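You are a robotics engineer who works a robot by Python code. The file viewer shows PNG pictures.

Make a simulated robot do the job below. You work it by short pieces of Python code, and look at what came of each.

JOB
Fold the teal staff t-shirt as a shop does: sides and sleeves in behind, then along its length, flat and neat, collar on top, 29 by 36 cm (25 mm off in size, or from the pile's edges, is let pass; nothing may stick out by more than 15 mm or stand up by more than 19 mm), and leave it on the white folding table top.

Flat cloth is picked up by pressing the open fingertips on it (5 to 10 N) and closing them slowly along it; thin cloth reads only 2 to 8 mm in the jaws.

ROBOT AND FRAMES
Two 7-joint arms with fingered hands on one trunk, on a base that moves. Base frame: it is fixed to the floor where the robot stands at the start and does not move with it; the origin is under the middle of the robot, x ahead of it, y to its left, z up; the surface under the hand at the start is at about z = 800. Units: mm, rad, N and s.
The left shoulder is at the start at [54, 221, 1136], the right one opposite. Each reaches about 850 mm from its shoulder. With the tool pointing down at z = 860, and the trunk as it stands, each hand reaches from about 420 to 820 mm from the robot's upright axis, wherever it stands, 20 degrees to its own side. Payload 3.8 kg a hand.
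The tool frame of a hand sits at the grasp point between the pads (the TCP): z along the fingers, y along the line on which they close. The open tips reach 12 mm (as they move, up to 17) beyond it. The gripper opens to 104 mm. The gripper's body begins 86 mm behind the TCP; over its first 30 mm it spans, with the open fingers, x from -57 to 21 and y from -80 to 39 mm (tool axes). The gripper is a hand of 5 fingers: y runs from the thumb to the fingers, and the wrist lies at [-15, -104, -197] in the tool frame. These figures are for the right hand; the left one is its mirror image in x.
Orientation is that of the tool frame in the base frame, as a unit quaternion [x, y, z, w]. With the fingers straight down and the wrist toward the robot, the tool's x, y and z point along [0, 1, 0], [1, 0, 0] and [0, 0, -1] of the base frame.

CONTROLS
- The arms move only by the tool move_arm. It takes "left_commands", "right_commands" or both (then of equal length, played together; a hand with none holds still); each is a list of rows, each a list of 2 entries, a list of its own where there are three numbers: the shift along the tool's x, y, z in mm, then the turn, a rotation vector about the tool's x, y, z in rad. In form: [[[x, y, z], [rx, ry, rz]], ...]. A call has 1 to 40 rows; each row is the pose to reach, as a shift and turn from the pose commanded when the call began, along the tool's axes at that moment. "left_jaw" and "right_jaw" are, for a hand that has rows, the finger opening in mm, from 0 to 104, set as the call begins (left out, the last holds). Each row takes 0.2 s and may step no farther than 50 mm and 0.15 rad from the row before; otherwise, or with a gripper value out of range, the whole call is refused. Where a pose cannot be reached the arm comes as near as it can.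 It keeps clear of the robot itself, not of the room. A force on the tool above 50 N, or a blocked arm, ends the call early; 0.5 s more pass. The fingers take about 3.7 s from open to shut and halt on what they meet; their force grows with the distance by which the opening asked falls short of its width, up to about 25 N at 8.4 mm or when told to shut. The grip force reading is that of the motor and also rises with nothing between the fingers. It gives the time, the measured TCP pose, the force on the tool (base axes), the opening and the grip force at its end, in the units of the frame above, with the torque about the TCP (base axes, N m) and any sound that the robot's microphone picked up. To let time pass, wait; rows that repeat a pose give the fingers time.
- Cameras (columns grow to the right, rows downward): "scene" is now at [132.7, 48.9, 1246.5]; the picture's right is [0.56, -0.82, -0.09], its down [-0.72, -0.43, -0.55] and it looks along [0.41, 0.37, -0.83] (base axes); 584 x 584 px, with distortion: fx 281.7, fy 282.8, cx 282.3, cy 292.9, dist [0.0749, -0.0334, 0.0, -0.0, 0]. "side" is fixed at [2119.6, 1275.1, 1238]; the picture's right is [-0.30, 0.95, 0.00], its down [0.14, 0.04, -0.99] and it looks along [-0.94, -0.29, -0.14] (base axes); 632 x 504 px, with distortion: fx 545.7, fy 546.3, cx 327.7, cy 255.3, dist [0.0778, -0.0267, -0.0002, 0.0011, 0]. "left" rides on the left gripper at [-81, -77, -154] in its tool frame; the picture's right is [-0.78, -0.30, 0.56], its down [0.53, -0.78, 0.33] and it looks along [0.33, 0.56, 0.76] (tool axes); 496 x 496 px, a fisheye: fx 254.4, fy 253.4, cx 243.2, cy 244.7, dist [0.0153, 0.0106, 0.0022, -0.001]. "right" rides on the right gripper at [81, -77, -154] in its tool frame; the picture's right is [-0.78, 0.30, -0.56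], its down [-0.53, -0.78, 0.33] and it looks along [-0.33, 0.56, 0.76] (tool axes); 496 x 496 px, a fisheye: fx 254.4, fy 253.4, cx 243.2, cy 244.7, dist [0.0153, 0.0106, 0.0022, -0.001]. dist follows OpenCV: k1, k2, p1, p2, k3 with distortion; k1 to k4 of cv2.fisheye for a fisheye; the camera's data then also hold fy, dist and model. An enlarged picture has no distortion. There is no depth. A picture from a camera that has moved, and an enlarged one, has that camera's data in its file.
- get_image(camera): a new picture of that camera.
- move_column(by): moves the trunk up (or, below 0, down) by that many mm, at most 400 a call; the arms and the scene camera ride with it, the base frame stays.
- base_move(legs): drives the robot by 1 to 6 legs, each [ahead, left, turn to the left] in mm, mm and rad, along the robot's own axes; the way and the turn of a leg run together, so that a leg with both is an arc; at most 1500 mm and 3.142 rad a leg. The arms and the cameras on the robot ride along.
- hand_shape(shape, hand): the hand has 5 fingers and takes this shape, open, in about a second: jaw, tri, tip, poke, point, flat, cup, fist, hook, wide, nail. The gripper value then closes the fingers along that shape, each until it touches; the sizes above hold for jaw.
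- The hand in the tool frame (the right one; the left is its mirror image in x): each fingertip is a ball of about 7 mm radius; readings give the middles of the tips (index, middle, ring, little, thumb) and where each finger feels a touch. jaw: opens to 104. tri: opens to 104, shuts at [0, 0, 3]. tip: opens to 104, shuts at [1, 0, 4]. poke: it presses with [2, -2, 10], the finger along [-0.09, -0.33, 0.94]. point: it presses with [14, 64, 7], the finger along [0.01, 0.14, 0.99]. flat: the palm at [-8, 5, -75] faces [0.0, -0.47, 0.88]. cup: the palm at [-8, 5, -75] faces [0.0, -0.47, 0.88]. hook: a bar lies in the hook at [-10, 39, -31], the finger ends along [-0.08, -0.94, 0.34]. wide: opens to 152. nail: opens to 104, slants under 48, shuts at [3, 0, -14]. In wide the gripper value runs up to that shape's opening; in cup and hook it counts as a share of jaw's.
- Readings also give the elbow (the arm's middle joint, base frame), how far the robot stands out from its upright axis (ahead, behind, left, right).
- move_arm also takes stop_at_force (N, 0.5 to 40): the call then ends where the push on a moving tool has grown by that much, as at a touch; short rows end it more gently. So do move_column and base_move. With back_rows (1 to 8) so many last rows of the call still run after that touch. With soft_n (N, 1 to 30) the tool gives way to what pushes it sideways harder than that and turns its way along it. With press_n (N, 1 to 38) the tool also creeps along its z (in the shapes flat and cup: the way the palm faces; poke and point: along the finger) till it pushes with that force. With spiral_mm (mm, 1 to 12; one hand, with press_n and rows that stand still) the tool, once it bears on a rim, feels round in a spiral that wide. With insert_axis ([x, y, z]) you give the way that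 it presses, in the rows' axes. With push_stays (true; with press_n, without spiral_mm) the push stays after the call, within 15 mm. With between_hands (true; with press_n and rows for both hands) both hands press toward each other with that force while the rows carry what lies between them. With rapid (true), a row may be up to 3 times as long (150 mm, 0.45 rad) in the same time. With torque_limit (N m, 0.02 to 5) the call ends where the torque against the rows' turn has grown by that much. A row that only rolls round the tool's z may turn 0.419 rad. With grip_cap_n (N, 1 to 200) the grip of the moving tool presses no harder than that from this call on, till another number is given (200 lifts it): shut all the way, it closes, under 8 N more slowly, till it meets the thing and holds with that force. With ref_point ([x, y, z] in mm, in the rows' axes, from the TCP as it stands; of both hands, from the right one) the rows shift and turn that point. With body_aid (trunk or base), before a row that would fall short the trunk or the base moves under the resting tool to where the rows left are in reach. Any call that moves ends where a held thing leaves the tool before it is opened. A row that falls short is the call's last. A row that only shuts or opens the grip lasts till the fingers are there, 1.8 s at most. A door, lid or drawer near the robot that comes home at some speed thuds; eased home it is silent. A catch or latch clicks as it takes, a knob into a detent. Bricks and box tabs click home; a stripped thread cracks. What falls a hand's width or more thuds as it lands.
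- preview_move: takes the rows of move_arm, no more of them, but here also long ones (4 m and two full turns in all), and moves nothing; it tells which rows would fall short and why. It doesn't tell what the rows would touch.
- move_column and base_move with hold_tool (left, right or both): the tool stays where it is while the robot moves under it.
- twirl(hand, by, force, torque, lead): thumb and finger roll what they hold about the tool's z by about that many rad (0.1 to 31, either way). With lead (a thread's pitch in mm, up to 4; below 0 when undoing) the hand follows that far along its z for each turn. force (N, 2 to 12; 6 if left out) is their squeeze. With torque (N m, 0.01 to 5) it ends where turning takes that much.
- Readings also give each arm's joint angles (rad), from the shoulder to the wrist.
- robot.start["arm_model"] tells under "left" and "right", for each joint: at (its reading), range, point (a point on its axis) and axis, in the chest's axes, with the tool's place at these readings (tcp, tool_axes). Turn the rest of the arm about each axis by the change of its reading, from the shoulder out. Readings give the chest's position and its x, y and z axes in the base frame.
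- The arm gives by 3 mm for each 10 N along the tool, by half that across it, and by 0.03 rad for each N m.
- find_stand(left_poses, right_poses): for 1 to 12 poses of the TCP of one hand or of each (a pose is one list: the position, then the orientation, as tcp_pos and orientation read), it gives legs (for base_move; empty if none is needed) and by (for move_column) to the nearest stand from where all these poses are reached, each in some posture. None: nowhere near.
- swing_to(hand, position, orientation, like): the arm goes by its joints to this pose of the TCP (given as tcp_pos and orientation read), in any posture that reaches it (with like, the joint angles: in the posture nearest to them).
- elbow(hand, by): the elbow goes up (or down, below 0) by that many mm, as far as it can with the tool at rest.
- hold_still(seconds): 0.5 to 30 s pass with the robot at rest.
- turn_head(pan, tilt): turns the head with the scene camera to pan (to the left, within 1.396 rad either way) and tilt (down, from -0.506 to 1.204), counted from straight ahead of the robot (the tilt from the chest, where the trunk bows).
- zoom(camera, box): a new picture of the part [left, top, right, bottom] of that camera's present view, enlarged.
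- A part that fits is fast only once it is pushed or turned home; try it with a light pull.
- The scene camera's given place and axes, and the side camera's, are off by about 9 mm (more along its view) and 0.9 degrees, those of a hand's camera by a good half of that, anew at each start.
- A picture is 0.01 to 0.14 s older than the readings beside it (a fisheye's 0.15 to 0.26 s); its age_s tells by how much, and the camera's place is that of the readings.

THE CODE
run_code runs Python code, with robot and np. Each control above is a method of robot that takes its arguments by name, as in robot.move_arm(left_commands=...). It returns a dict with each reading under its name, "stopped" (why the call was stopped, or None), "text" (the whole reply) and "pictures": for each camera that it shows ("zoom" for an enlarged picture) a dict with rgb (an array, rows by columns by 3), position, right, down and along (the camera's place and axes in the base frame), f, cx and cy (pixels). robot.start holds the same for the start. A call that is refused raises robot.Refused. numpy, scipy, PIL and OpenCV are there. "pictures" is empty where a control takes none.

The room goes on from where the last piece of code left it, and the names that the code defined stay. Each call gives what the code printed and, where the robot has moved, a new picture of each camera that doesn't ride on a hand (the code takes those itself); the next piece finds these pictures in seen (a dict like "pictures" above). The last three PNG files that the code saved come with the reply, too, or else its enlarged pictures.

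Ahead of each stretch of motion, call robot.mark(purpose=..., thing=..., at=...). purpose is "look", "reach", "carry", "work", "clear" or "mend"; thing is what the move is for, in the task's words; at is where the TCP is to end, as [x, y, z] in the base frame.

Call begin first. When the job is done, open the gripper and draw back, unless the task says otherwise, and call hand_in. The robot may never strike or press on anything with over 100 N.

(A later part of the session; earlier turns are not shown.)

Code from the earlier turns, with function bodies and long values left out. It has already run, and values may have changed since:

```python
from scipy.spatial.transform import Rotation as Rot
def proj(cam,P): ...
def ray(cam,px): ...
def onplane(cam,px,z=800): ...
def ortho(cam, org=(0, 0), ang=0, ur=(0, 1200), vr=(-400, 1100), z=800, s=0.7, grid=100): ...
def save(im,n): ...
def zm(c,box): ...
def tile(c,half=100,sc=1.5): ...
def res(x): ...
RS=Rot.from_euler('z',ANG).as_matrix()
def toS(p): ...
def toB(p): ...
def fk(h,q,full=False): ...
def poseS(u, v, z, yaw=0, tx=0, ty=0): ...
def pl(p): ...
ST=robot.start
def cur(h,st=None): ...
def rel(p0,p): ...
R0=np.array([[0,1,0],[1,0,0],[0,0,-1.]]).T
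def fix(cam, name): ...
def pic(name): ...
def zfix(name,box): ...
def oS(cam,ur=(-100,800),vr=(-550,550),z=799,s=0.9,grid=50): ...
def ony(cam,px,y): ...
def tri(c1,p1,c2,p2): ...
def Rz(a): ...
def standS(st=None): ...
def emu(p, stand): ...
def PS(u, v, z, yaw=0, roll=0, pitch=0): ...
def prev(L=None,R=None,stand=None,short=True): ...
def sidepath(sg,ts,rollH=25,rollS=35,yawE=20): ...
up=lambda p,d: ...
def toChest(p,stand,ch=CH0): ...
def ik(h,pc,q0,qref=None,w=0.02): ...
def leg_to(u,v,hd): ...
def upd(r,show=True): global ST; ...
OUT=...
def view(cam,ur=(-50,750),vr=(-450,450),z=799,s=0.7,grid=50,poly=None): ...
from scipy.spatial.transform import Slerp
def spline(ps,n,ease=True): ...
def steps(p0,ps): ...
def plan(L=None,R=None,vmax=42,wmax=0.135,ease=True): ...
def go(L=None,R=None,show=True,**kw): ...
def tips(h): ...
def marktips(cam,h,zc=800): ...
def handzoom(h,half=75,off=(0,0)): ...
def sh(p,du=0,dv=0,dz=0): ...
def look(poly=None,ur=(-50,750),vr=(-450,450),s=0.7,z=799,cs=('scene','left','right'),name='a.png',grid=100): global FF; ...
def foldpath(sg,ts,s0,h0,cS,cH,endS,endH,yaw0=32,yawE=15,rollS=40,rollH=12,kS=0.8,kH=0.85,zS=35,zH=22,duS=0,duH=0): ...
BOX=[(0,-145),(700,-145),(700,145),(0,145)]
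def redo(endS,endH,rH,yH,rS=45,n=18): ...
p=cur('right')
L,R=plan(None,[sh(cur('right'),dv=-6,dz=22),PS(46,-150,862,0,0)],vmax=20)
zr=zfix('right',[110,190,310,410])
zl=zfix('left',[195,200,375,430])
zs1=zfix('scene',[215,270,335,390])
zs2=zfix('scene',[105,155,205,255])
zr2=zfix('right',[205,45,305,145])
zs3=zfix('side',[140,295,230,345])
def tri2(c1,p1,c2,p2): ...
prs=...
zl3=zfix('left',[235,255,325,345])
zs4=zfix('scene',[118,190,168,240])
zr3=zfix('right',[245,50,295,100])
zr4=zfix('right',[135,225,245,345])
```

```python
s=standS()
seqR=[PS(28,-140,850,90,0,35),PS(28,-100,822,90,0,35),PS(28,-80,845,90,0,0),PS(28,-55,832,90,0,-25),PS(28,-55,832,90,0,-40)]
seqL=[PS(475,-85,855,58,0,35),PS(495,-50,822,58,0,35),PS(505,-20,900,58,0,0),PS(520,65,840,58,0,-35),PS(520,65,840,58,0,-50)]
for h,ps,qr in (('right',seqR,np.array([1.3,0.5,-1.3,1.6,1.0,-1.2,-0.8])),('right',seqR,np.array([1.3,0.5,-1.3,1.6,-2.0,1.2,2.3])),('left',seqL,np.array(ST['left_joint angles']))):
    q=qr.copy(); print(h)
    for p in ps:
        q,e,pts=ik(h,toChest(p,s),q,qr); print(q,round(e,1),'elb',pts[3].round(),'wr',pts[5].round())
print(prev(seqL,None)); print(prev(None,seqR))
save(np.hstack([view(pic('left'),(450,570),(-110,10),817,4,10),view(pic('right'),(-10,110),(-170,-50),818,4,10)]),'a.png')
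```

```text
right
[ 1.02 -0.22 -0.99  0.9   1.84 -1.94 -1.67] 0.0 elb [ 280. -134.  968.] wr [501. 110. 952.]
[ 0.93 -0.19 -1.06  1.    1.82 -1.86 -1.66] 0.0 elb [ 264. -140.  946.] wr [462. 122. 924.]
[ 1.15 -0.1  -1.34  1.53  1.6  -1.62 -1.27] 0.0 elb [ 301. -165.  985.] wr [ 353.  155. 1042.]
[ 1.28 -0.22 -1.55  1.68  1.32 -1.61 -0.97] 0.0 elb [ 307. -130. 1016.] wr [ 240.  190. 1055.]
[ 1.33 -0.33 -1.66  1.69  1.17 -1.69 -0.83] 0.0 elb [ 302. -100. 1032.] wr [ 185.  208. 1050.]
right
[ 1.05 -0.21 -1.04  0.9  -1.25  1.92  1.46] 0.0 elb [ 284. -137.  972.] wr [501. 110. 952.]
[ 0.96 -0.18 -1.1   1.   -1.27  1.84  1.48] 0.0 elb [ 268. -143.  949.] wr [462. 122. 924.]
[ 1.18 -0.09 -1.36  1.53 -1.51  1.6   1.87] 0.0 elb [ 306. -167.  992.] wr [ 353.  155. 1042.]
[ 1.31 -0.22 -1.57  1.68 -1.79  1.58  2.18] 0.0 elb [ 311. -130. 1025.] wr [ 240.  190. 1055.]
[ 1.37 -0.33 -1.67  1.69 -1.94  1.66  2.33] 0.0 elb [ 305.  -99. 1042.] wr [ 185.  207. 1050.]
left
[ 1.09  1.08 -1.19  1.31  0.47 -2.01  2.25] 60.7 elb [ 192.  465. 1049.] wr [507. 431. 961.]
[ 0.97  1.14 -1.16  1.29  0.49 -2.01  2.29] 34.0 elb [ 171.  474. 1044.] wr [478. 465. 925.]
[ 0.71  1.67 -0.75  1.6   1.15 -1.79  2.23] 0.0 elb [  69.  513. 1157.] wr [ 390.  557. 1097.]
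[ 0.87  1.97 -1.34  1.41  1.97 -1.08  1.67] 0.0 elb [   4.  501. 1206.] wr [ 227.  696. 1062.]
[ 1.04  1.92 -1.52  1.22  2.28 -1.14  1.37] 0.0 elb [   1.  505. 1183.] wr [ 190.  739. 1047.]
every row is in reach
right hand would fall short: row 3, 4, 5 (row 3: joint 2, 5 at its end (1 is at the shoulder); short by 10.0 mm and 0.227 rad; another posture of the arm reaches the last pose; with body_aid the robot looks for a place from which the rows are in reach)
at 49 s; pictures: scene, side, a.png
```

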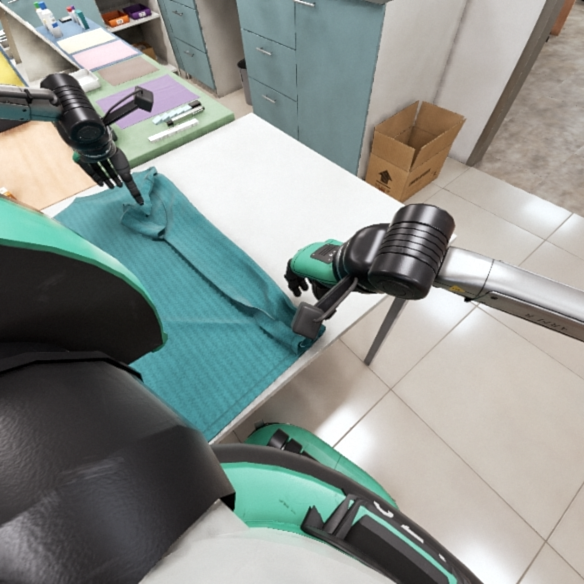

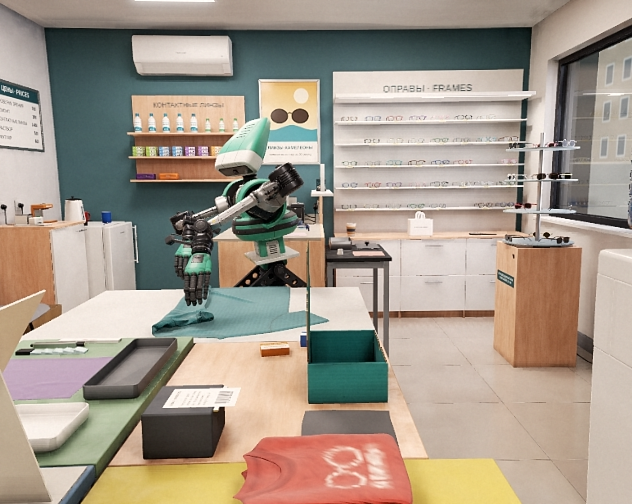

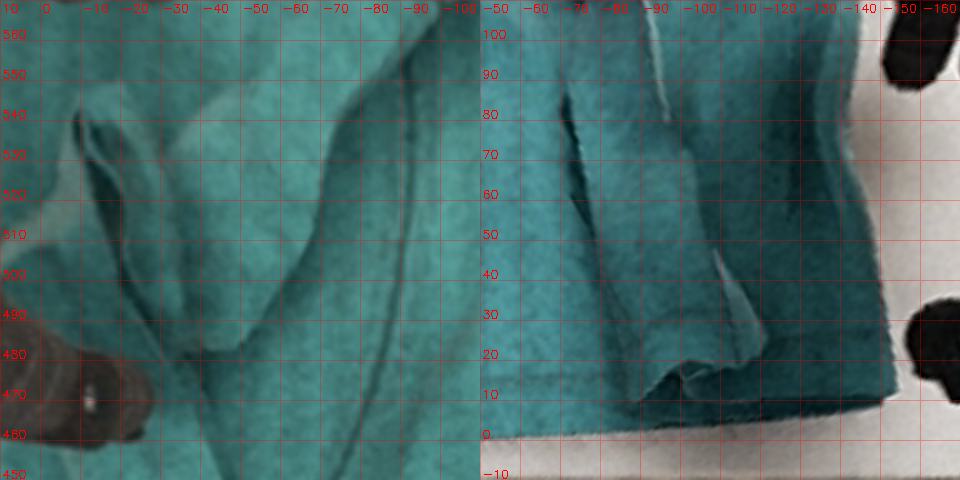

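```python
def PQ(u,v,z,yaw=0,pitch=0,roll=0):
    R=RS@Rz(np.radians(yaw))@Rot.from_euler('y',-np.radians(pitch)).as_matrix()@Rot.from_euler('x',-np.radians(roll)).as_matrix()@R0
    return toB([u,v,z]),R
for yaw in (50,65,80):
  for roll in (0,20,40,55):
    seq=[PQ(28,-145,850,yaw,35,roll),PQ(28,-110,822,yaw,35,roll),PQ(28,-85,845,yaw,0,roll),PQ(28,-58,832,yaw,-25,roll)]
    q=np.array(ST['right_joint angles']); out=[]
    for p in seq:
        q,e,pts=ik('right',toChest(p,s),q,q); out.append((q[4:].round(2).tolist(),round(e)))
    L,R=plan(None,seq[:1]); 
    print(yaw,roll,out[1],out[3],prev(None,R+seq[1:])[:150])
```

```text
50 0 ([-1.53, 1.34, -3.0], 54) ([-1.85, 1.45, -3.0], 15) right hand would fall short: row 14 (row 14: joint 2, 5 at its end (1 is at the shoulder); short by 19.0 mm and 0.279 rad; another posture of the arm 
50 20 ([-1.56, 0.96, -3.0], 57) ([-2.03, 1.19, -3.0], 10) right hand would fall short: row 13 (row 13: joint 2, 7 at its end (1 is at the shoulder); short by 4.0 mm and 0.052 rad; another posture of the arm r
50 40 ([-2.86, -0.05, -3.0], 6) ([-2.44, 1.14, -3.0], 3) right hand would fall short: row 12, 13, 14 (row 12: joint 5, 7 at its end (1 is at the shoulder); short by 35.0 mm and 0.017 rad; the last pose is in
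50 55 ([-2.86, -0.02, -3.0], 23) ([-2.85, 1.25, -3.0], 6) right hand would fall short: row 8, 9, 10, 11, 12, 13, 14, 15 (row 8: joint 5, 7 at its end (1 is at the shoulder); short by 3.0 mm and 0.07 rad; the 
65 0 ([-1.52, 1.61, -3.0], 61) ([-1.81, 1.48, -3.0], 26) right hand would fall short: row 16 (row 16: joint 2, 5 at its end (1 is at the shoulder); short by 23.0 mm and 0.332 rad; another posture of the arm 
65 20 ([-1.54, 1.35, -3.0], 64) ([-1.95, 1.12, -3.0], 21) right hand would fall short: row 15 (row 15: joint 2, 5 at its end (1 is at the shoulder); short by 12.0 mm and 0.192 rad; another posture of the arm 
65 40 ([-2.84, -0.38, -3.0], 0) ([-2.42, 0.71, -3.0], 0) every row is in reach
65 55 ([-2.86, -0.3, -3.0], 7) ([-2.86, 0.89, -3.0], 5) right hand would fall short: row 11, 12, 13, 14, 15, 16 (row 11: joint 5, 7 at its end (1 is at the shoulder); short by 4.0 mm and 0.105 rad; another 
80 0 ([-1.47, 1.85, -3.0], 56) ([-1.76, 1.51, -3.0], 36) right hand would fall short: row 18 (row 18: joint 2, 5 at its end (1 is at the shoulder); short by 30.0 mm and 0.454 rad; another posture of the arm 
80 20 ([-1.53, 1.62, -3.0], 71) ([-1.87, 1.14, -3.0], 35) right hand would fall short: row 17 (row 17: joint 2, 5 at its end (1 is at the shoulder); short by 11.0 mm and 0.14 rad; another posture of the arm r
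80 40 ([-1.53, 1.44, -3.0], 78) ([-2.31, 0.56, -3.0], 17) every row is in reach
80 55 ([-2.86, -0.61, -3.0], 5) ([-2.86, 0.55, -3.0], 20) right hand would fall short: row 15, 16, 17, 18 (row 15: joint 5, 7 at its end (1 is at the shoulder); short by 3.0 mm and 0.087 rad; another posture
at 49 s; pictures: scene, side
```

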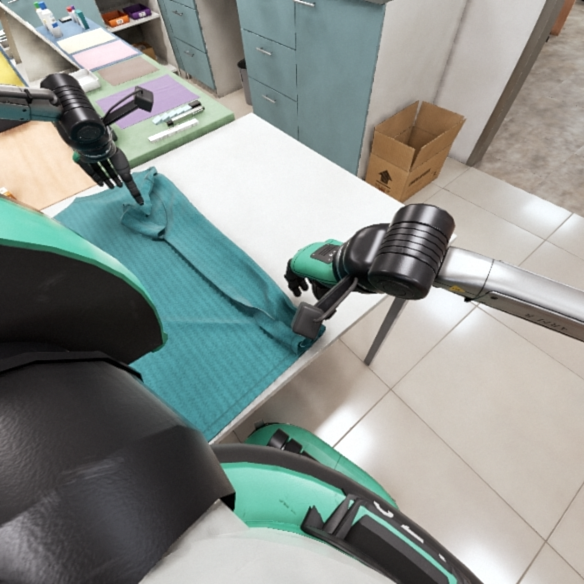

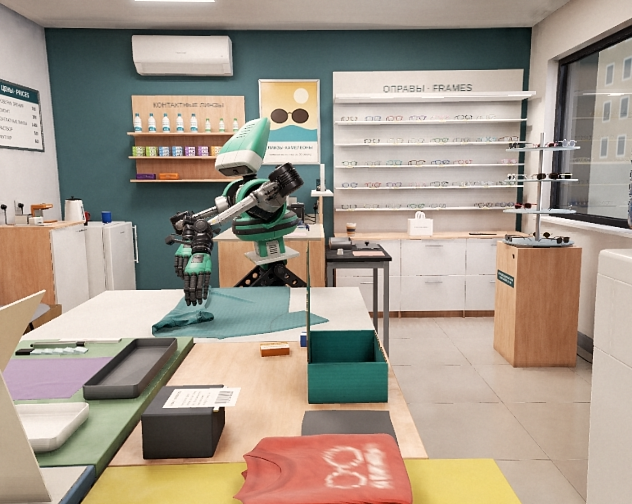

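```python
robot.mark(purpose='mend',thing="t-shirt's right sleeve corner",at=list(map(float,toB([490,-56,820]))))
r=upd(robot.hand_shape(shape='tip',hand='left')); print(ST['left_fingertips'],ST['left_gripper_width'])
save(np.hstack([pic('left')['rgb'],zm('side',[160,240,240,320])['rgb'][:496]]),'a.png')
for yaw,roll in ((58,0),(58,15),(58,25),(45,0),(45,15)):
    seq=[PQ(475,-85,850,yaw,35,roll),PQ(493,-52,822,yaw,35,roll),PQ(505,-20,900,yaw,0,roll),PQ(520,65,840,yaw,-35,roll)]
    q=np.array(ST['left_joint angles']); out=[]
    for p in seq:
        q,e,pts=ik('left',toChest(p,s),q,q); out.append((q.round(2).tolist(),round(e),round(pts[3][2])))
    print(yaw,roll,out[1],prev(plan(seq[:1])[0]+seq[1:],None)[:150])
```

```text
t 49.7 stopped None stand [-209.9  107.2  -72.8]
left [504.6 -42.4 868.1] F [0.0, 0.1, 0.0] w 93.4 g 0.0 q [ 0.61  1.98 -0.97  1.86  1.06 -0.94  1.65]
right [  46.2 -149.9  860.7] F [0.4, 0.1, -1.0] w 43.8 g 0.0 q [ 1.35  0.25 -1.52  1.98 -2.2   1.09 -2.66]
[[0.1, 57.7, 2.7], [8.3, -4.3, -42.3], [24.7, -7.2, -52.2], [36.8, -9.1, -55.4], [0.2, -59.4, 1.9]] 93.4
58 0 ([1.03, 1.14, -1.24, 1.29, 0.53, -2.01, 2.31], 33, 1050) every row is in reach
58 15 ([0.86, 1.24, -1.14, 1.53, 0.41, -2.01, 2.51], 19, 1053) every row is in reach
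58 25 ([0.74, 1.3, -1.1, 1.64, 0.31, -2.01, 2.64], 8, 1057) every row is in reach
45 0 ([0.89, 1.26, -1.16, 1.52, 0.42, -2.01, 2.26], 12, 1058) every row is in reach
45 15 ([0.71, 1.37, -1.08, 1.72, 0.31, -1.96, 2.48], 0, 1072) every row is in reach
at 50 s; pictures: scene, side, a.png
```

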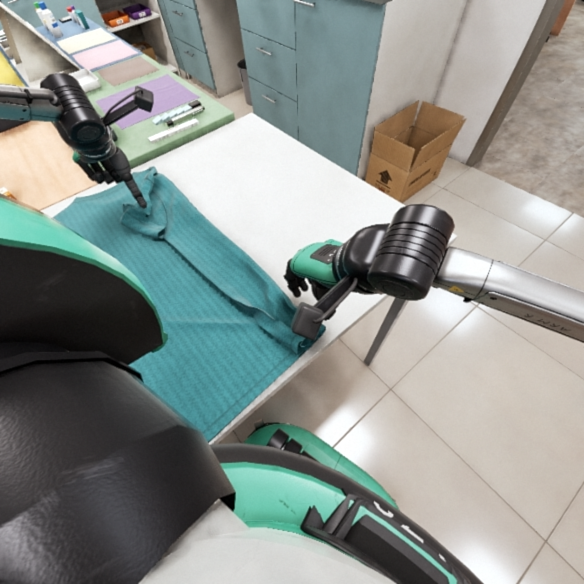

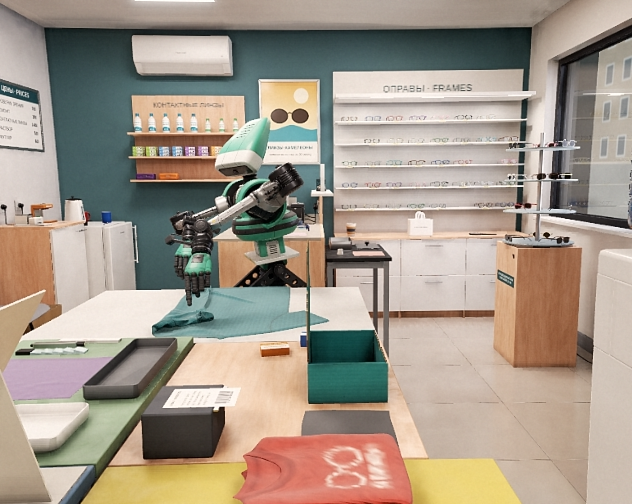

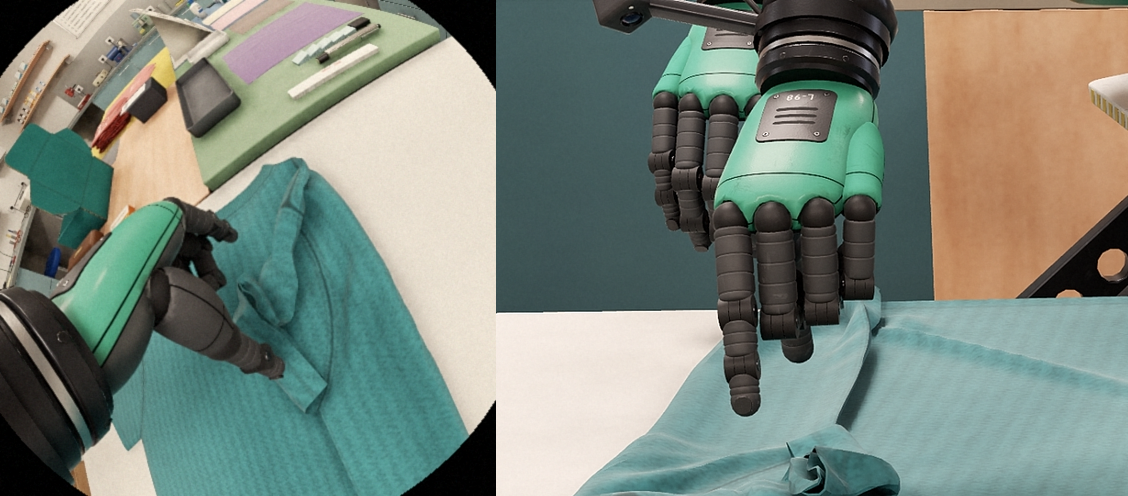

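```python
def at_tip(pos,Rm,tipv): return (toB(pos)-Rm@np.array(tipv,float),Rm)
RL=PQ(0,0,0,48,30,15)[1]
hv=at_tip([473,-70,830],RL,[0,-19,3])
L,_=plan([(cur('left')[0]+[0,0,8],Slerp([0,1],Rot.from_matrix([cur('left')[1],RL]))(0.45).as_matrix()),up(hv,18),hv],None,vmax=20,wmax=0.085)
print(len(L),prev(L,None))
r=go(L,None,left_jaw=22)
print(ST['left_fingertips'],tips('left'),toS(ST['left_elbow']))
zl=handzoom('left',60); save(np.hstack([marktips(zl,'left',810),zm('right',[235,45,305,115])['rgb']]),'a.png')
zs2=zfix('scene',[115,175,185,245]); zs3=zfix('side',[160,290,220,338]); save(np.hstack([marktips(zs2,'left',810)[:504],marktips(zs3,'left',810)]),'b.png')
```

```text
16 every row is in reach
t 53.4 stopped None stand [-209.9  107.2  -72.8]
left [482.9 -58.  841.5] F [-0.5, 0.6, 0.8] w 21.3 g 0.1 q [ 0.75  1.39 -1.03  1.76  0.41 -2.    2.48]
right [  46.3 -150.1  860.7] F [0.0, 0.0, -0.7] w 43.8 g 0.1 q [ 1.36  0.25 -1.51  1.98 -2.2   1.1  -2.66]
[[-0.4, 16.5, 3.9], [9.4, -4.3, -46.2], [24.9, -6.5, -55.8], [36.2, -8.1, -62.1], [-0.1, -18.5, 3.4]] [[494.74 -47.01 846.7 ]
 [450.4  -62.4  875.61]
 [434.38 -54.07 878.96]
 [423.07 -47.85 880.81]
 [474.11 -69.32 829.33]] [ 304.24  153.41 1079.  ]
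at 53 s; pictures: scene, side, a.png, b.png
```

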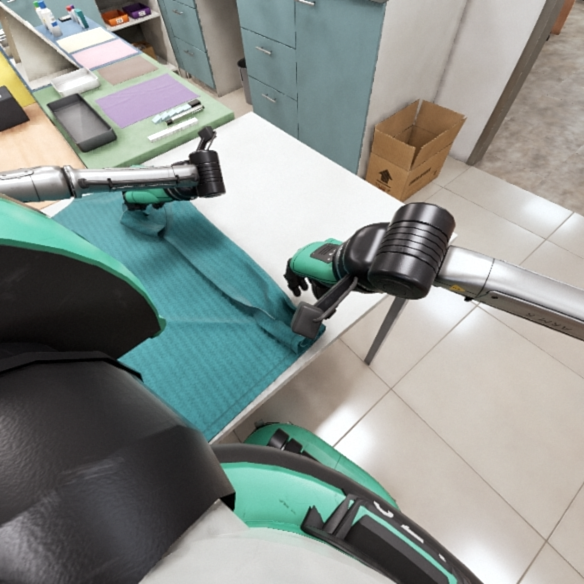

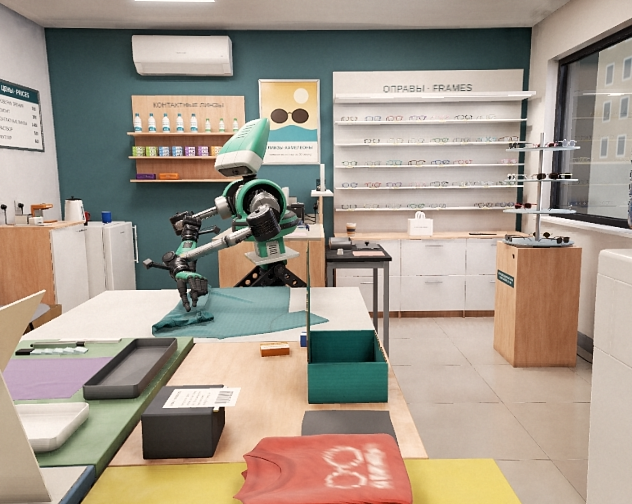

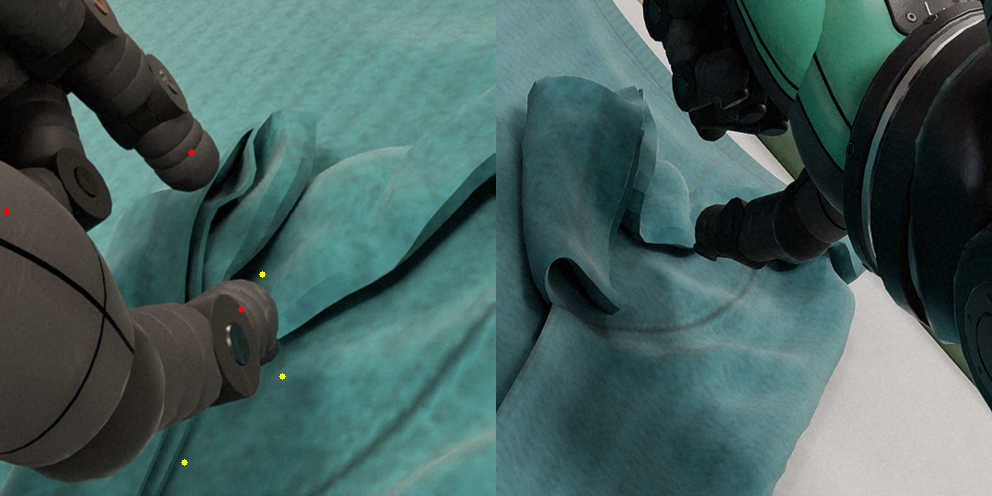

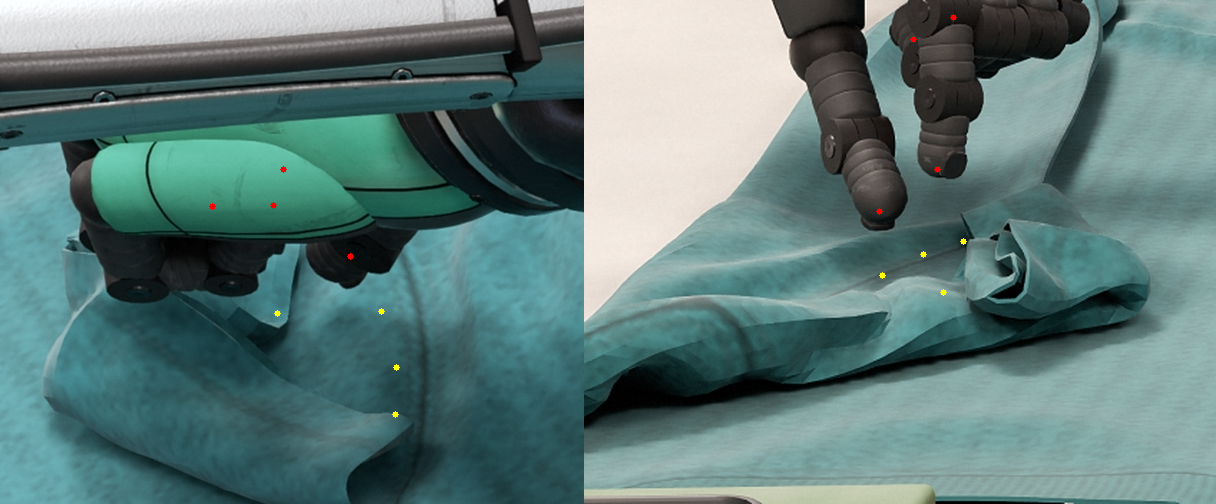

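```python
for px in [(280,338),(330,308),(390,272),(430,225)]:
    print(px,[toS(onplane(zl,px,z))[:2].round(1) for z in (812,816,820)])
for px in [(292,318),(290,280),(302,245)]: print('scene',px,[toS(onplane(zs2,px,z))[:2].round(1) for z in (812,816,820)])
th=at_tip([479,-67,809],RL,[0,-18.5,3.4])
L=spline([cur('left'),up(th,10),th],8,False)
r=go(L,None,stop_at_force=1.5)
print(tips('left')[[0,4]])
zl=handzoom('left',60); save(np.hstack([zl['rgb'],zm('right',[235,45,305,115])['rgb']]),'a.png')
zs2=zfix('scene',[115,175,185,245]); zs3=zfix('side',[160,290,220,338]); save(np.hstack([zs2['rgb'][:504],zs3['rgb']]),'b.png')
```

```text
(280, 338) [array([480.5, -64.9]), array([478.3, -68.7]), array([476.2, -72.6])]
(330, 308) [array([490.7, -70.9]), array([488.2, -74.5]), array([485.8, -78.2])]
(390, 272) [array([503., -78.]), array([500.2, -81.5]), array([497.4, -84.9])]
(430, 225) [array([517.1, -79.5]), array([513.9, -82.9]), array([510.7, -86.3])]
scene (292, 318) [array([486.8, -49. ]), array([481.2, -48.5]), array([475.6, -48. ])]
scene (290, 280) [array([501.8, -55.3]), array([496.1, -54.7]), array([490.4, -54.2])]
scene (302, 245) [array([513.1, -64.2]), array([507.3, -63.6]), array([501.5, -62.9])]
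t 55.4 stopped None stand [-209.9  107.2  -72.8]
left [488.2 -56.  821.4] F [-0.5, 0.7, 0.8] w 21.3 g 0.1 q [ 0.73  1.36 -1.04  1.7   0.41 -1.95  2.49]
right [  46.1 -150.   860.6] F [0.0, -0.1, -0.8] w 43.8 g 0.1 q [ 1.36  0.25 -1.51  1.98 -2.2   1.09 -2.66]
[[500.04 -44.99 826.43]
 [479.18 -67.32 809.36]]
at 56 s; pictures: scene, side, a.png, b.png
```

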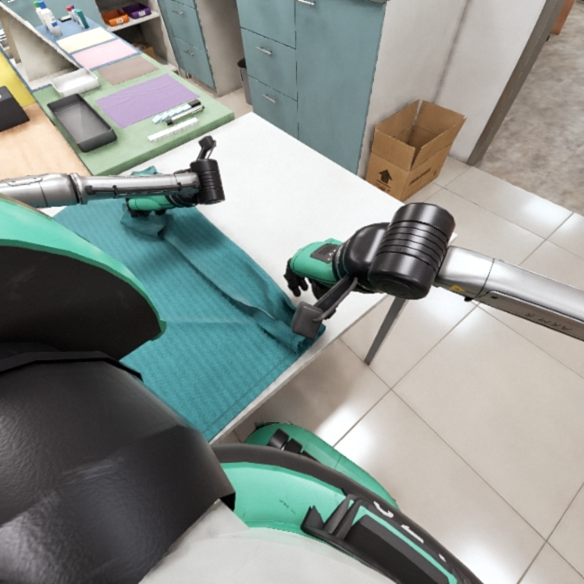

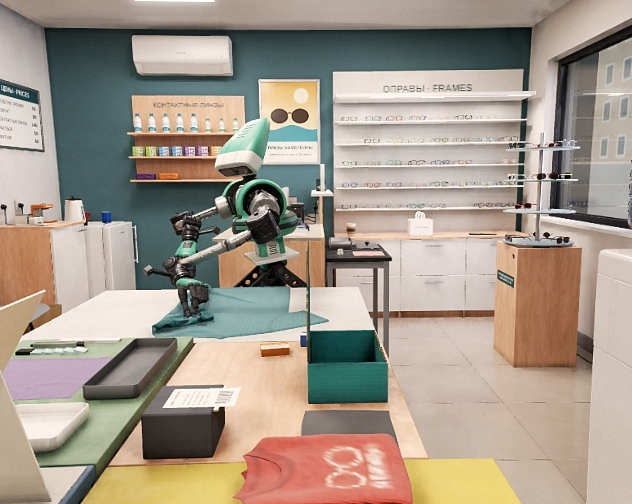

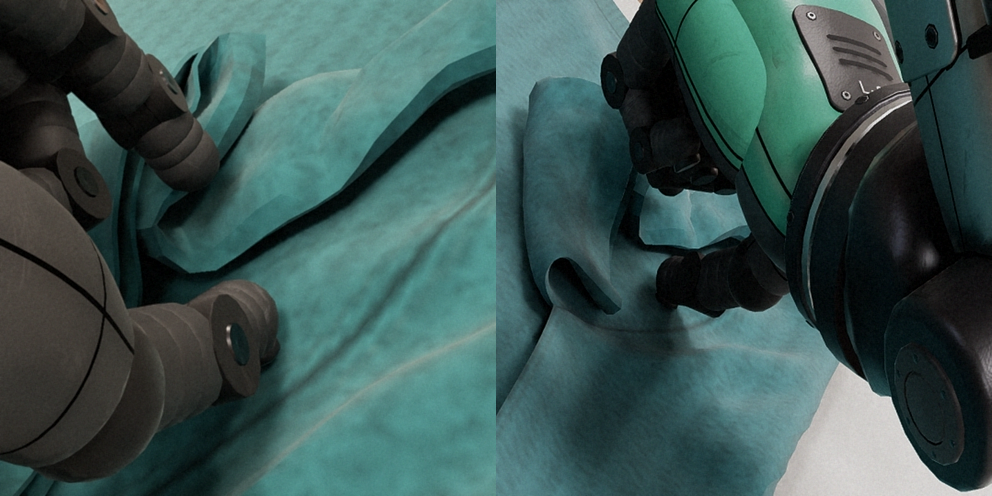

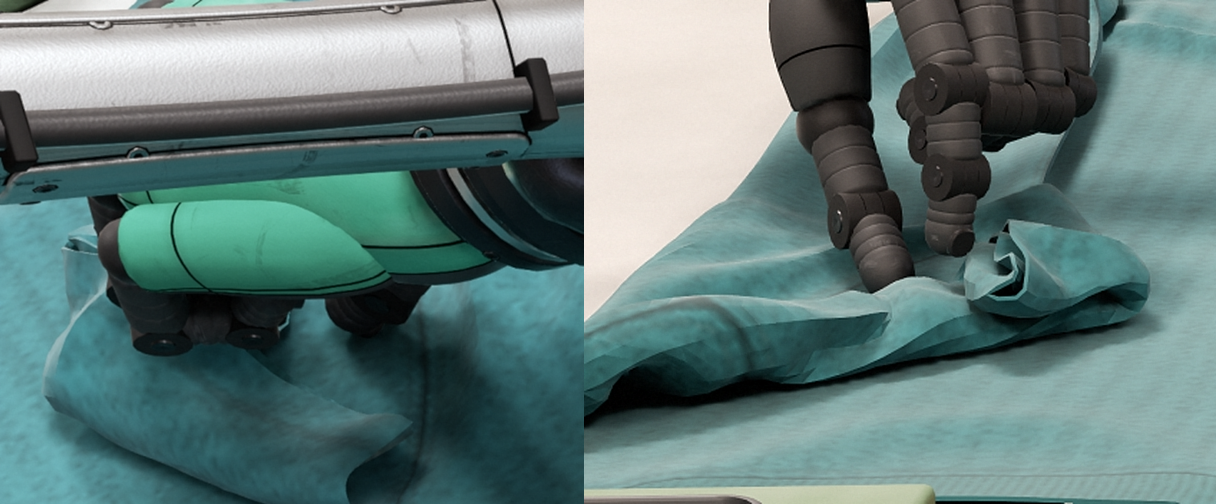

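```python
for px in [(343,190),(215,271),(185,274),(140,236),(250,245)]:
    print(px,[toS(onplane(zl,px,z))[:2].round(1) for z in (800,804,808,812,816)])
print(toS(zl['position']), 'thumb px',proj(zl,toB(tips('left')[4])),'index px',proj(zl,toB(tips('left')[0])))
```

```text
(343, 190) [array([519.2, -59.8]), array([516., -64.]), array([512.7, -68.1]), array([509.5, -72.2]), array([506.2, -76.4])]
(215, 271) [array([490.3, -44.2]), array([487.9, -48.8]), array([485.5, -53.4]), array([483.2, -58. ]), array([480.8, -62.7])]
(185, 274) [array([487.2, -37.2]), array([485., -42.]), array([482.7, -46.8]), array([480.4, -51.6]), array([478.2, -56.5])]
(140, 236) [array([492.9, -15.3]), array([490.5, -20.8]), array([488.1, -26.3]), array([485.6, -31.8]), array([483.2, -37.3])]
(250, 245) [array([499.1, -47.7]), array([496.4, -52.2]), array([493.8, -56.7]), array([491.2, -61.2]), array([488.5, -65.7])]
[ 413.43 -194.63  930.4 ] thumb px [241.78 307.37] index px [191.41 150.48]
at 56 s; pictures: none, as the robot has not moved
```

```python
z1=dict(zl); z1['position']=zl['position']+RS@(np.array([482.9,-58,841.5])-np.array([488.2,-56,821.4]))
for a,b in [((390,272),(343,190)),((272,112),(228,33)),((252,129),(195,52)),((408,148),(360,70))]:
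    print(tri2(z1,a,zl,b))
zr5=zfix('right',[250,65,295,110]); zl5=handzoom('left',60)
print(np.abs(zl5['rgb'].astype(int)-zl['rgb']).mean(), zl5.get('age_s'))
im=marktips(zr5,'left',800)
save(np.hstack([marktips(zl5,'left',800),im]),'a.png')
```

```text
(array([ 475.1, -114.2,  853.2]), np.float64(2.3))
(array([496. , -79.1, 861. ]), np.float64(2.8))
(array([488.1, -81.1, 863.8]), np.float64(1.2))
(array([ 497.4, -103.7,  854.7]), np.float64(0.9))
4.889679262053416 0.24
at 56 s; pictures: a.png
```

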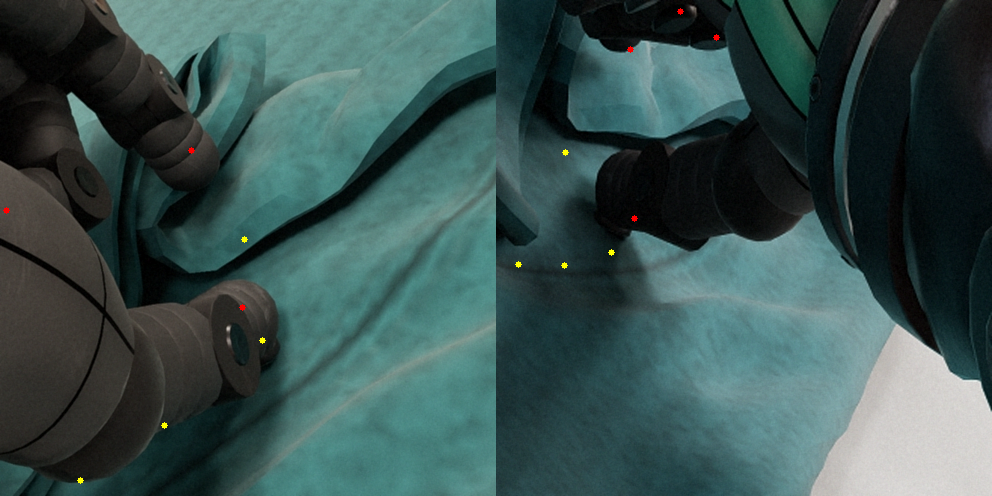

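```python
p=cur('left')
L=spline([p,sh(p,2,3,-1.8),sh(p,11,15.5,-1.8)],5)
r=go(L+[L[-1]],None)
print(tips('left')[[0,4]])
zl=handzoom('left',45); save(np.hstack([zl['rgb'],zm('right',[245,60,295,110])['rgb']]),'a.png')
zs3=zfix('side',[175,298,220,334]); save(zs3['rgb'],'b.png')
```

```text
t 57.0 stopped None stand [-209.9  107.2  -72.8]
left [498.9 -40.9 819.4] F [-0.7, 0.2, 1.4] w 21.7 g 0.0 q [ 0.7   1.41 -1.04  1.71  0.43 -1.9   2.51]
right [  46.  -150.   860.6] F [0.0, 0.0, -0.7] w 43.8 g 0.0 q [ 1.36  0.25 -1.51  1.98 -2.2   1.09 -2.66]
[[510.84 -29.87 824.4 ]
 [489.9  -52.18 807.39]]
at 57 s; pictures: scene, side, a.png, b.png
```

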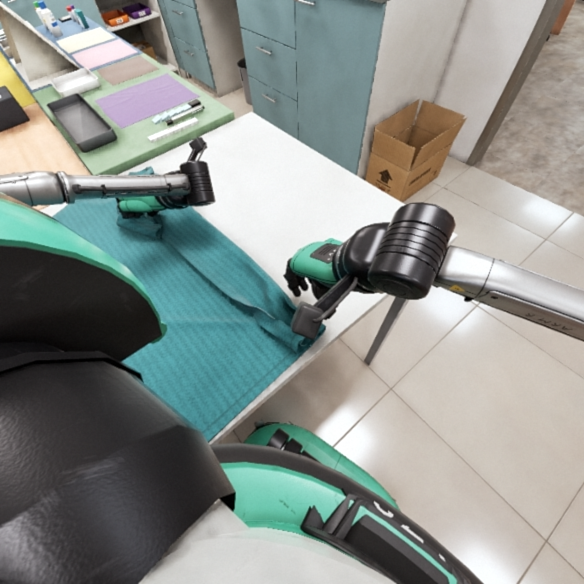

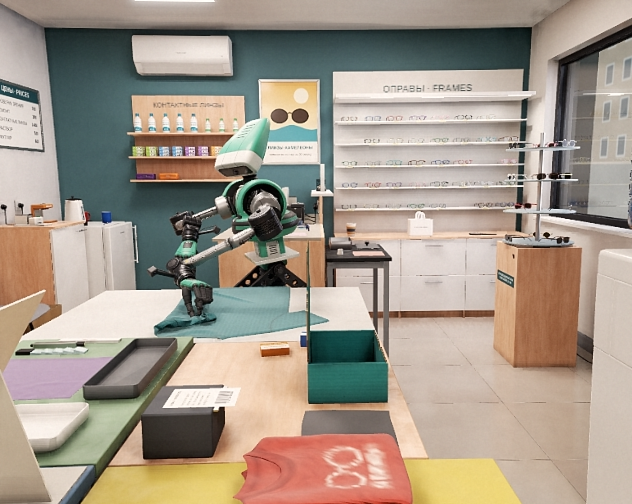

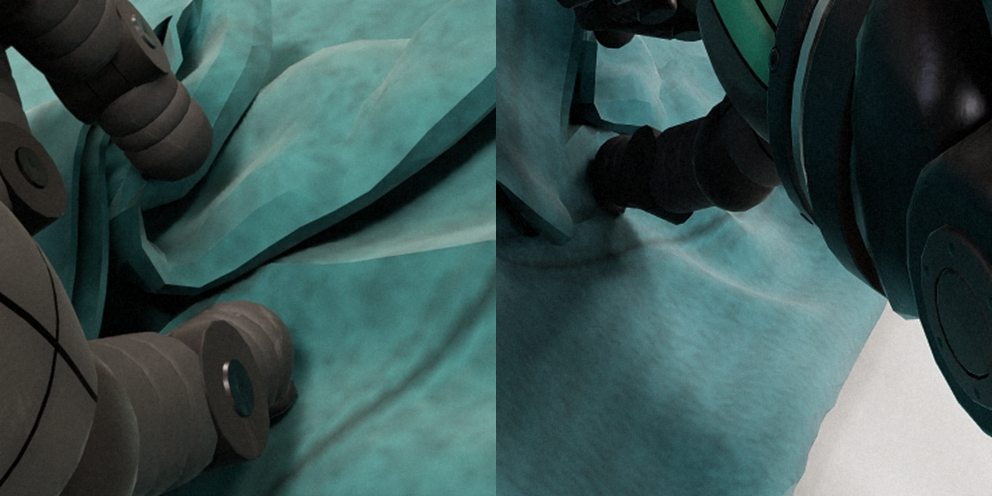

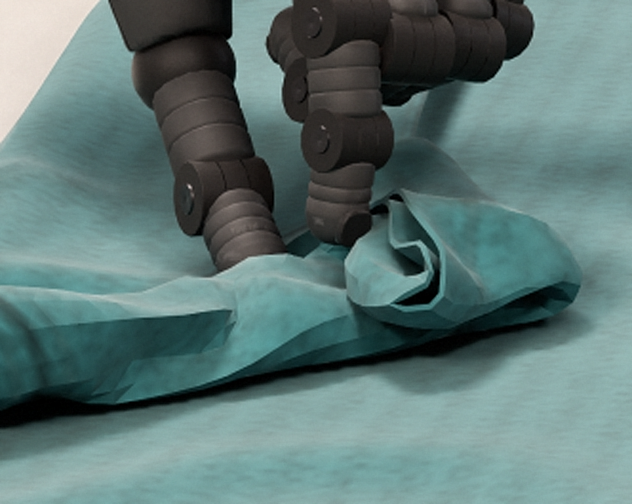

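```python
tp=tips('left')[4]+[0,0,0.5]
L=[at_tip(tp,PQ(0,0,0,48,30-20*f,15)[1],[0,-18.5+3.5*min(1,2*f),3.4]) for f in (0.25,0.5,0.75,1,1)]
print(prev(L,None))
r=go(L,None,left_jaw=15)
print(tips('left')[[0,4]],ST['left_fingertips'])
zl=handzoom('left',45); save(np.hstack([zl['rgb'],zm('right',[245,60,295,110])['rgb']]),'a.png')
zs3=zfix('side',[175,298,220,334]); save(zs3['rgb'],'b.png')
```

```text
every row is in reach
t 58.3 stopped stopped in row 5 (left hand): the held thing left the tool; the commanded pose is now the measured one stand [-209.9  107.2  -72.8]
left [498.8 -40.9 813.8] F [-0.4, 0.4, 0.6] w 10.8 g 0.1 q [ 0.67  1.61 -1.    1.78  0.76 -1.58  2.58]
right [  46.  -150.   860.6] F [-0.1, 0.0, -0.7] w 43.8 g 0.1 q [ 1.36  0.25 -1.51  1.98 -2.2   1.09 -2.66]
  > stopped in row 5 (left hand): the held thing left the tool; the commanded pose is now the measured one
[[509.76 -30.93 812.54]
 [489.99 -52.62 808.48]] [[-0.5, 14.3, 4.1], [9.0, -3.9, -47.5], [24.8, -7.0, -57.8], [35.3, -7.5, -62.8], [-0.4, -15.3, 2.9]]
at 59 s; pictures: scene, side, a.png, b.png
```

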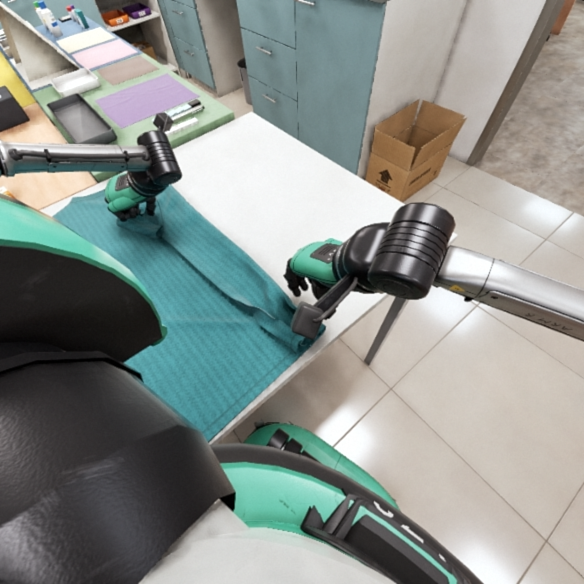

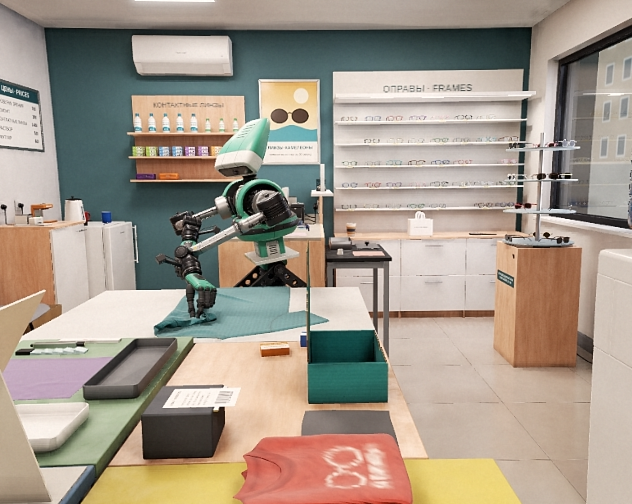

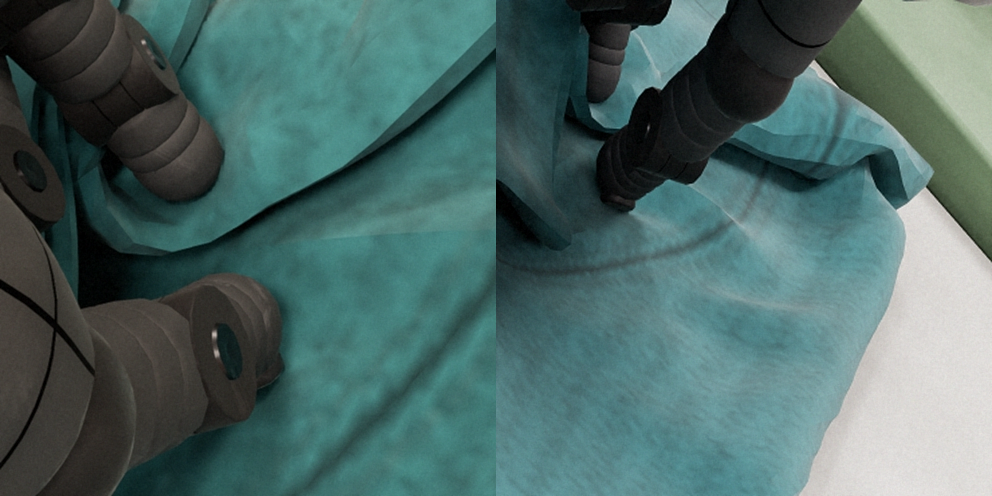

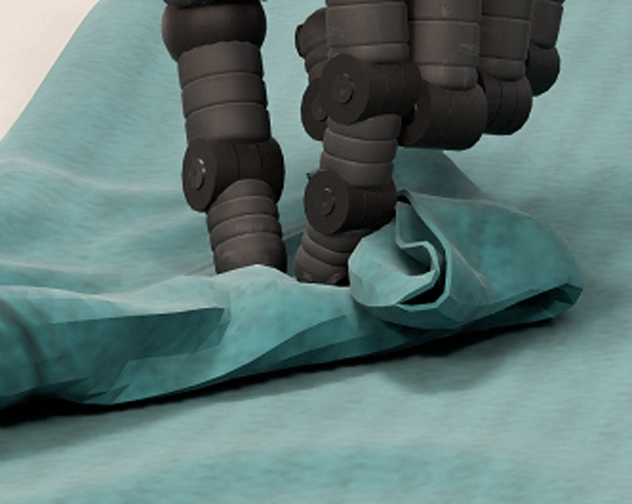

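```python
p=cur('left')
def tsh(p,x=0,y=0,z=0): return (p[0]+p[1]@np.array([x,y,z],float),p[1])
L=[tsh(p,y=-d) for d in (2.5,5,7,7,7)]
r=go(L,None,left_jaw=0,grip_cap_n=12)
print(ST['left_fingertips'])
zl=handzoom('left',45); a=zl['rgb']
p=cur('left')
r=go(spline([p,sh(p,2,3,28)],4)+[sh(p,2,3,28)],None)
zl=handzoom('left',70); save(np.hstack([a,zl['rgb'],zm('right',[235,40,305,110])['rgb']]),'a.png')
zs3=zfix('side',[150,290,230,342]); save(zs3['rgb'],'b.png')
```

```text
t 60.8 stopped None stand [-209.9  107.2  -72.8]
left [494.1 -46.1 812.7] F [-0.2, 0.3, 1.0] w 0.0 g 11.4 q [ 0.68  1.59 -0.99  1.78  0.75 -1.6   2.58]
right [  46.1 -150.   860.7] F [-0.1, 0.0, -0.7] w 43.8 g 0.1 q [ 1.36  0.25 -1.51  1.98 -2.2   1.09 -2.66]
  > left_mean force: [-0.2, 0.27, 0.97]
  > right_mean force: [-0.02, 0.01, -0.73]
[[-2.0, 3.2, 3.5], [8.5, -2.9, -57.5], [25.0, -5.8, -63.4], [37.0, -6.7, -69.8], [2.6, -4.7, 4.3]]
t 62.3 stopped None stand [-209.9  107.2  -72.8]
left [496.5 -42.6 839.8] F [-0.4, 0.3, 0.1] w 0.0 g 3.2 q [ 0.7   1.65 -0.96  1.83  0.79 -1.62  2.55]
right [  46.2 -149.9  860.6] F [0.0, 0.1, -0.7] w 43.8 g 0.2 q [ 1.36  0.25 -1.51  1.98 -2.2   1.09 -2.66]
at 65 s; pictures: scene, side, a.png, b.png
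```

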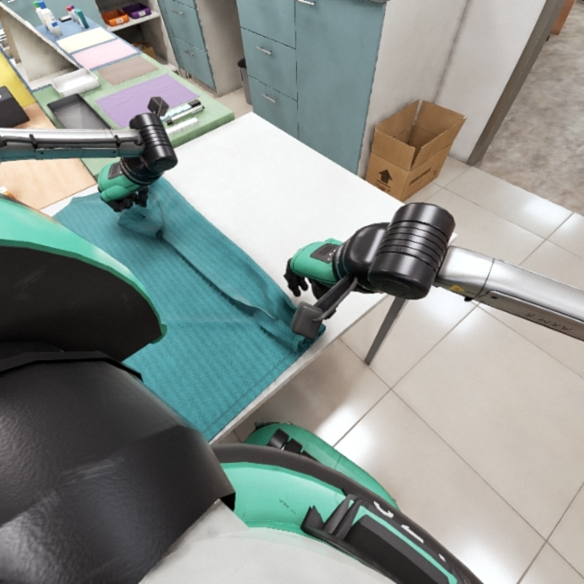

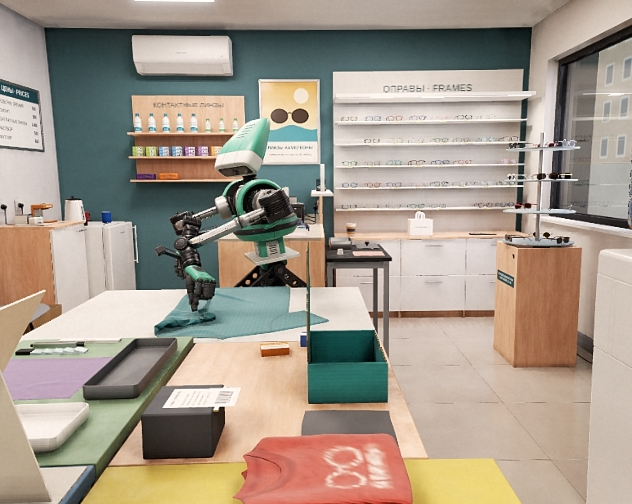

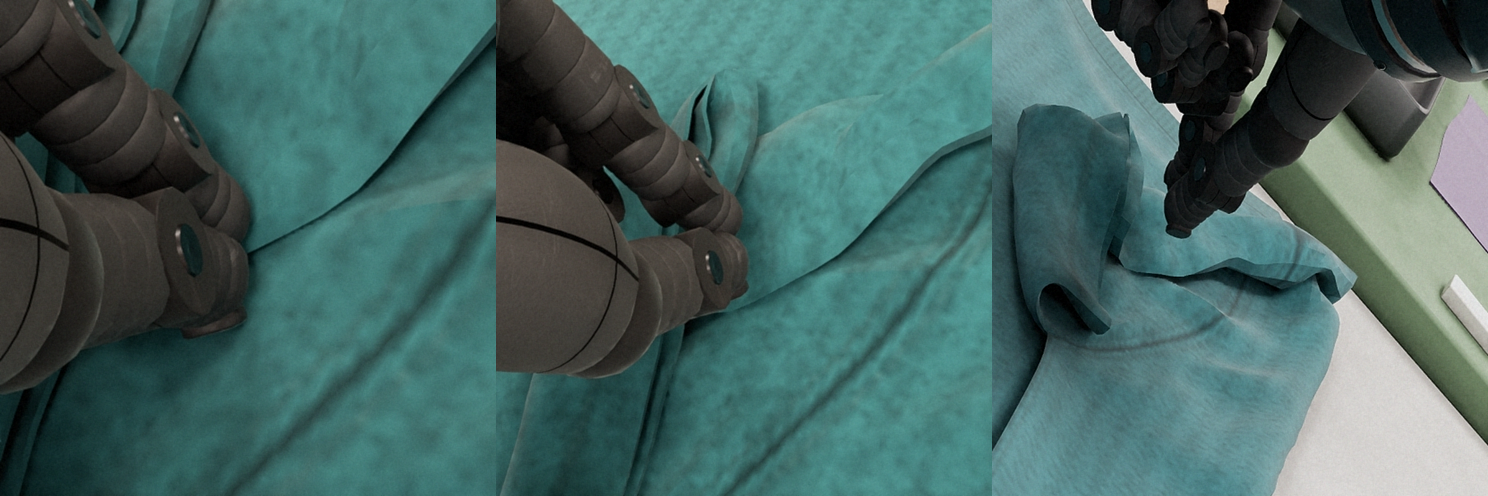

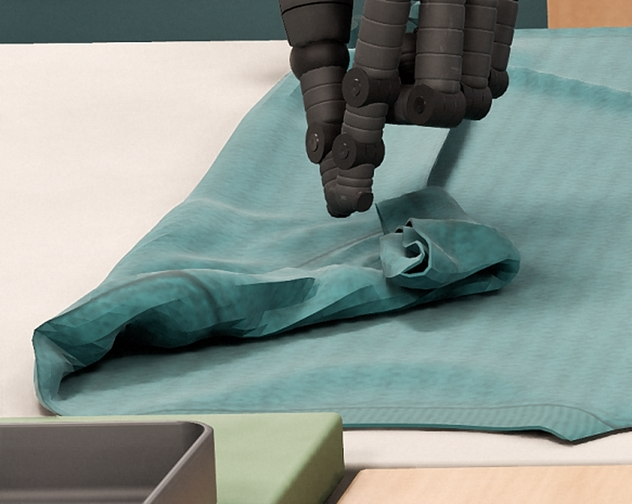

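```python
look([OUT,BOX],cs=('scene','right'))
zr=zfix('right',[110,120,330,380]); zs3=zfix('side',[180,275,230,315])
save(np.hstack([zr['rgb'],zs3['rgb'][:496],view(FF['right'],(-20,228),(-170,0),818,2,10)]),'b.png')
zs1=zfix('scene',[195,250,335,390]); save(zs1['rgb'],'c.png')
for yaw in (0,12):
    seq=[PS(205,-88,860,0),PS(205,-88,824,0),PS(150,-82,823,yaw/2),PS(90,-68,823,yaw),PS(25,-52,823,yaw),PS(-15,-48,826,yaw)]
    print(yaw,prev(None,seq))
```

```text
0 every row is in reach
12 every row is in reach
at 70 s; pictures: scene, side, a.png, b.png, c.png
```

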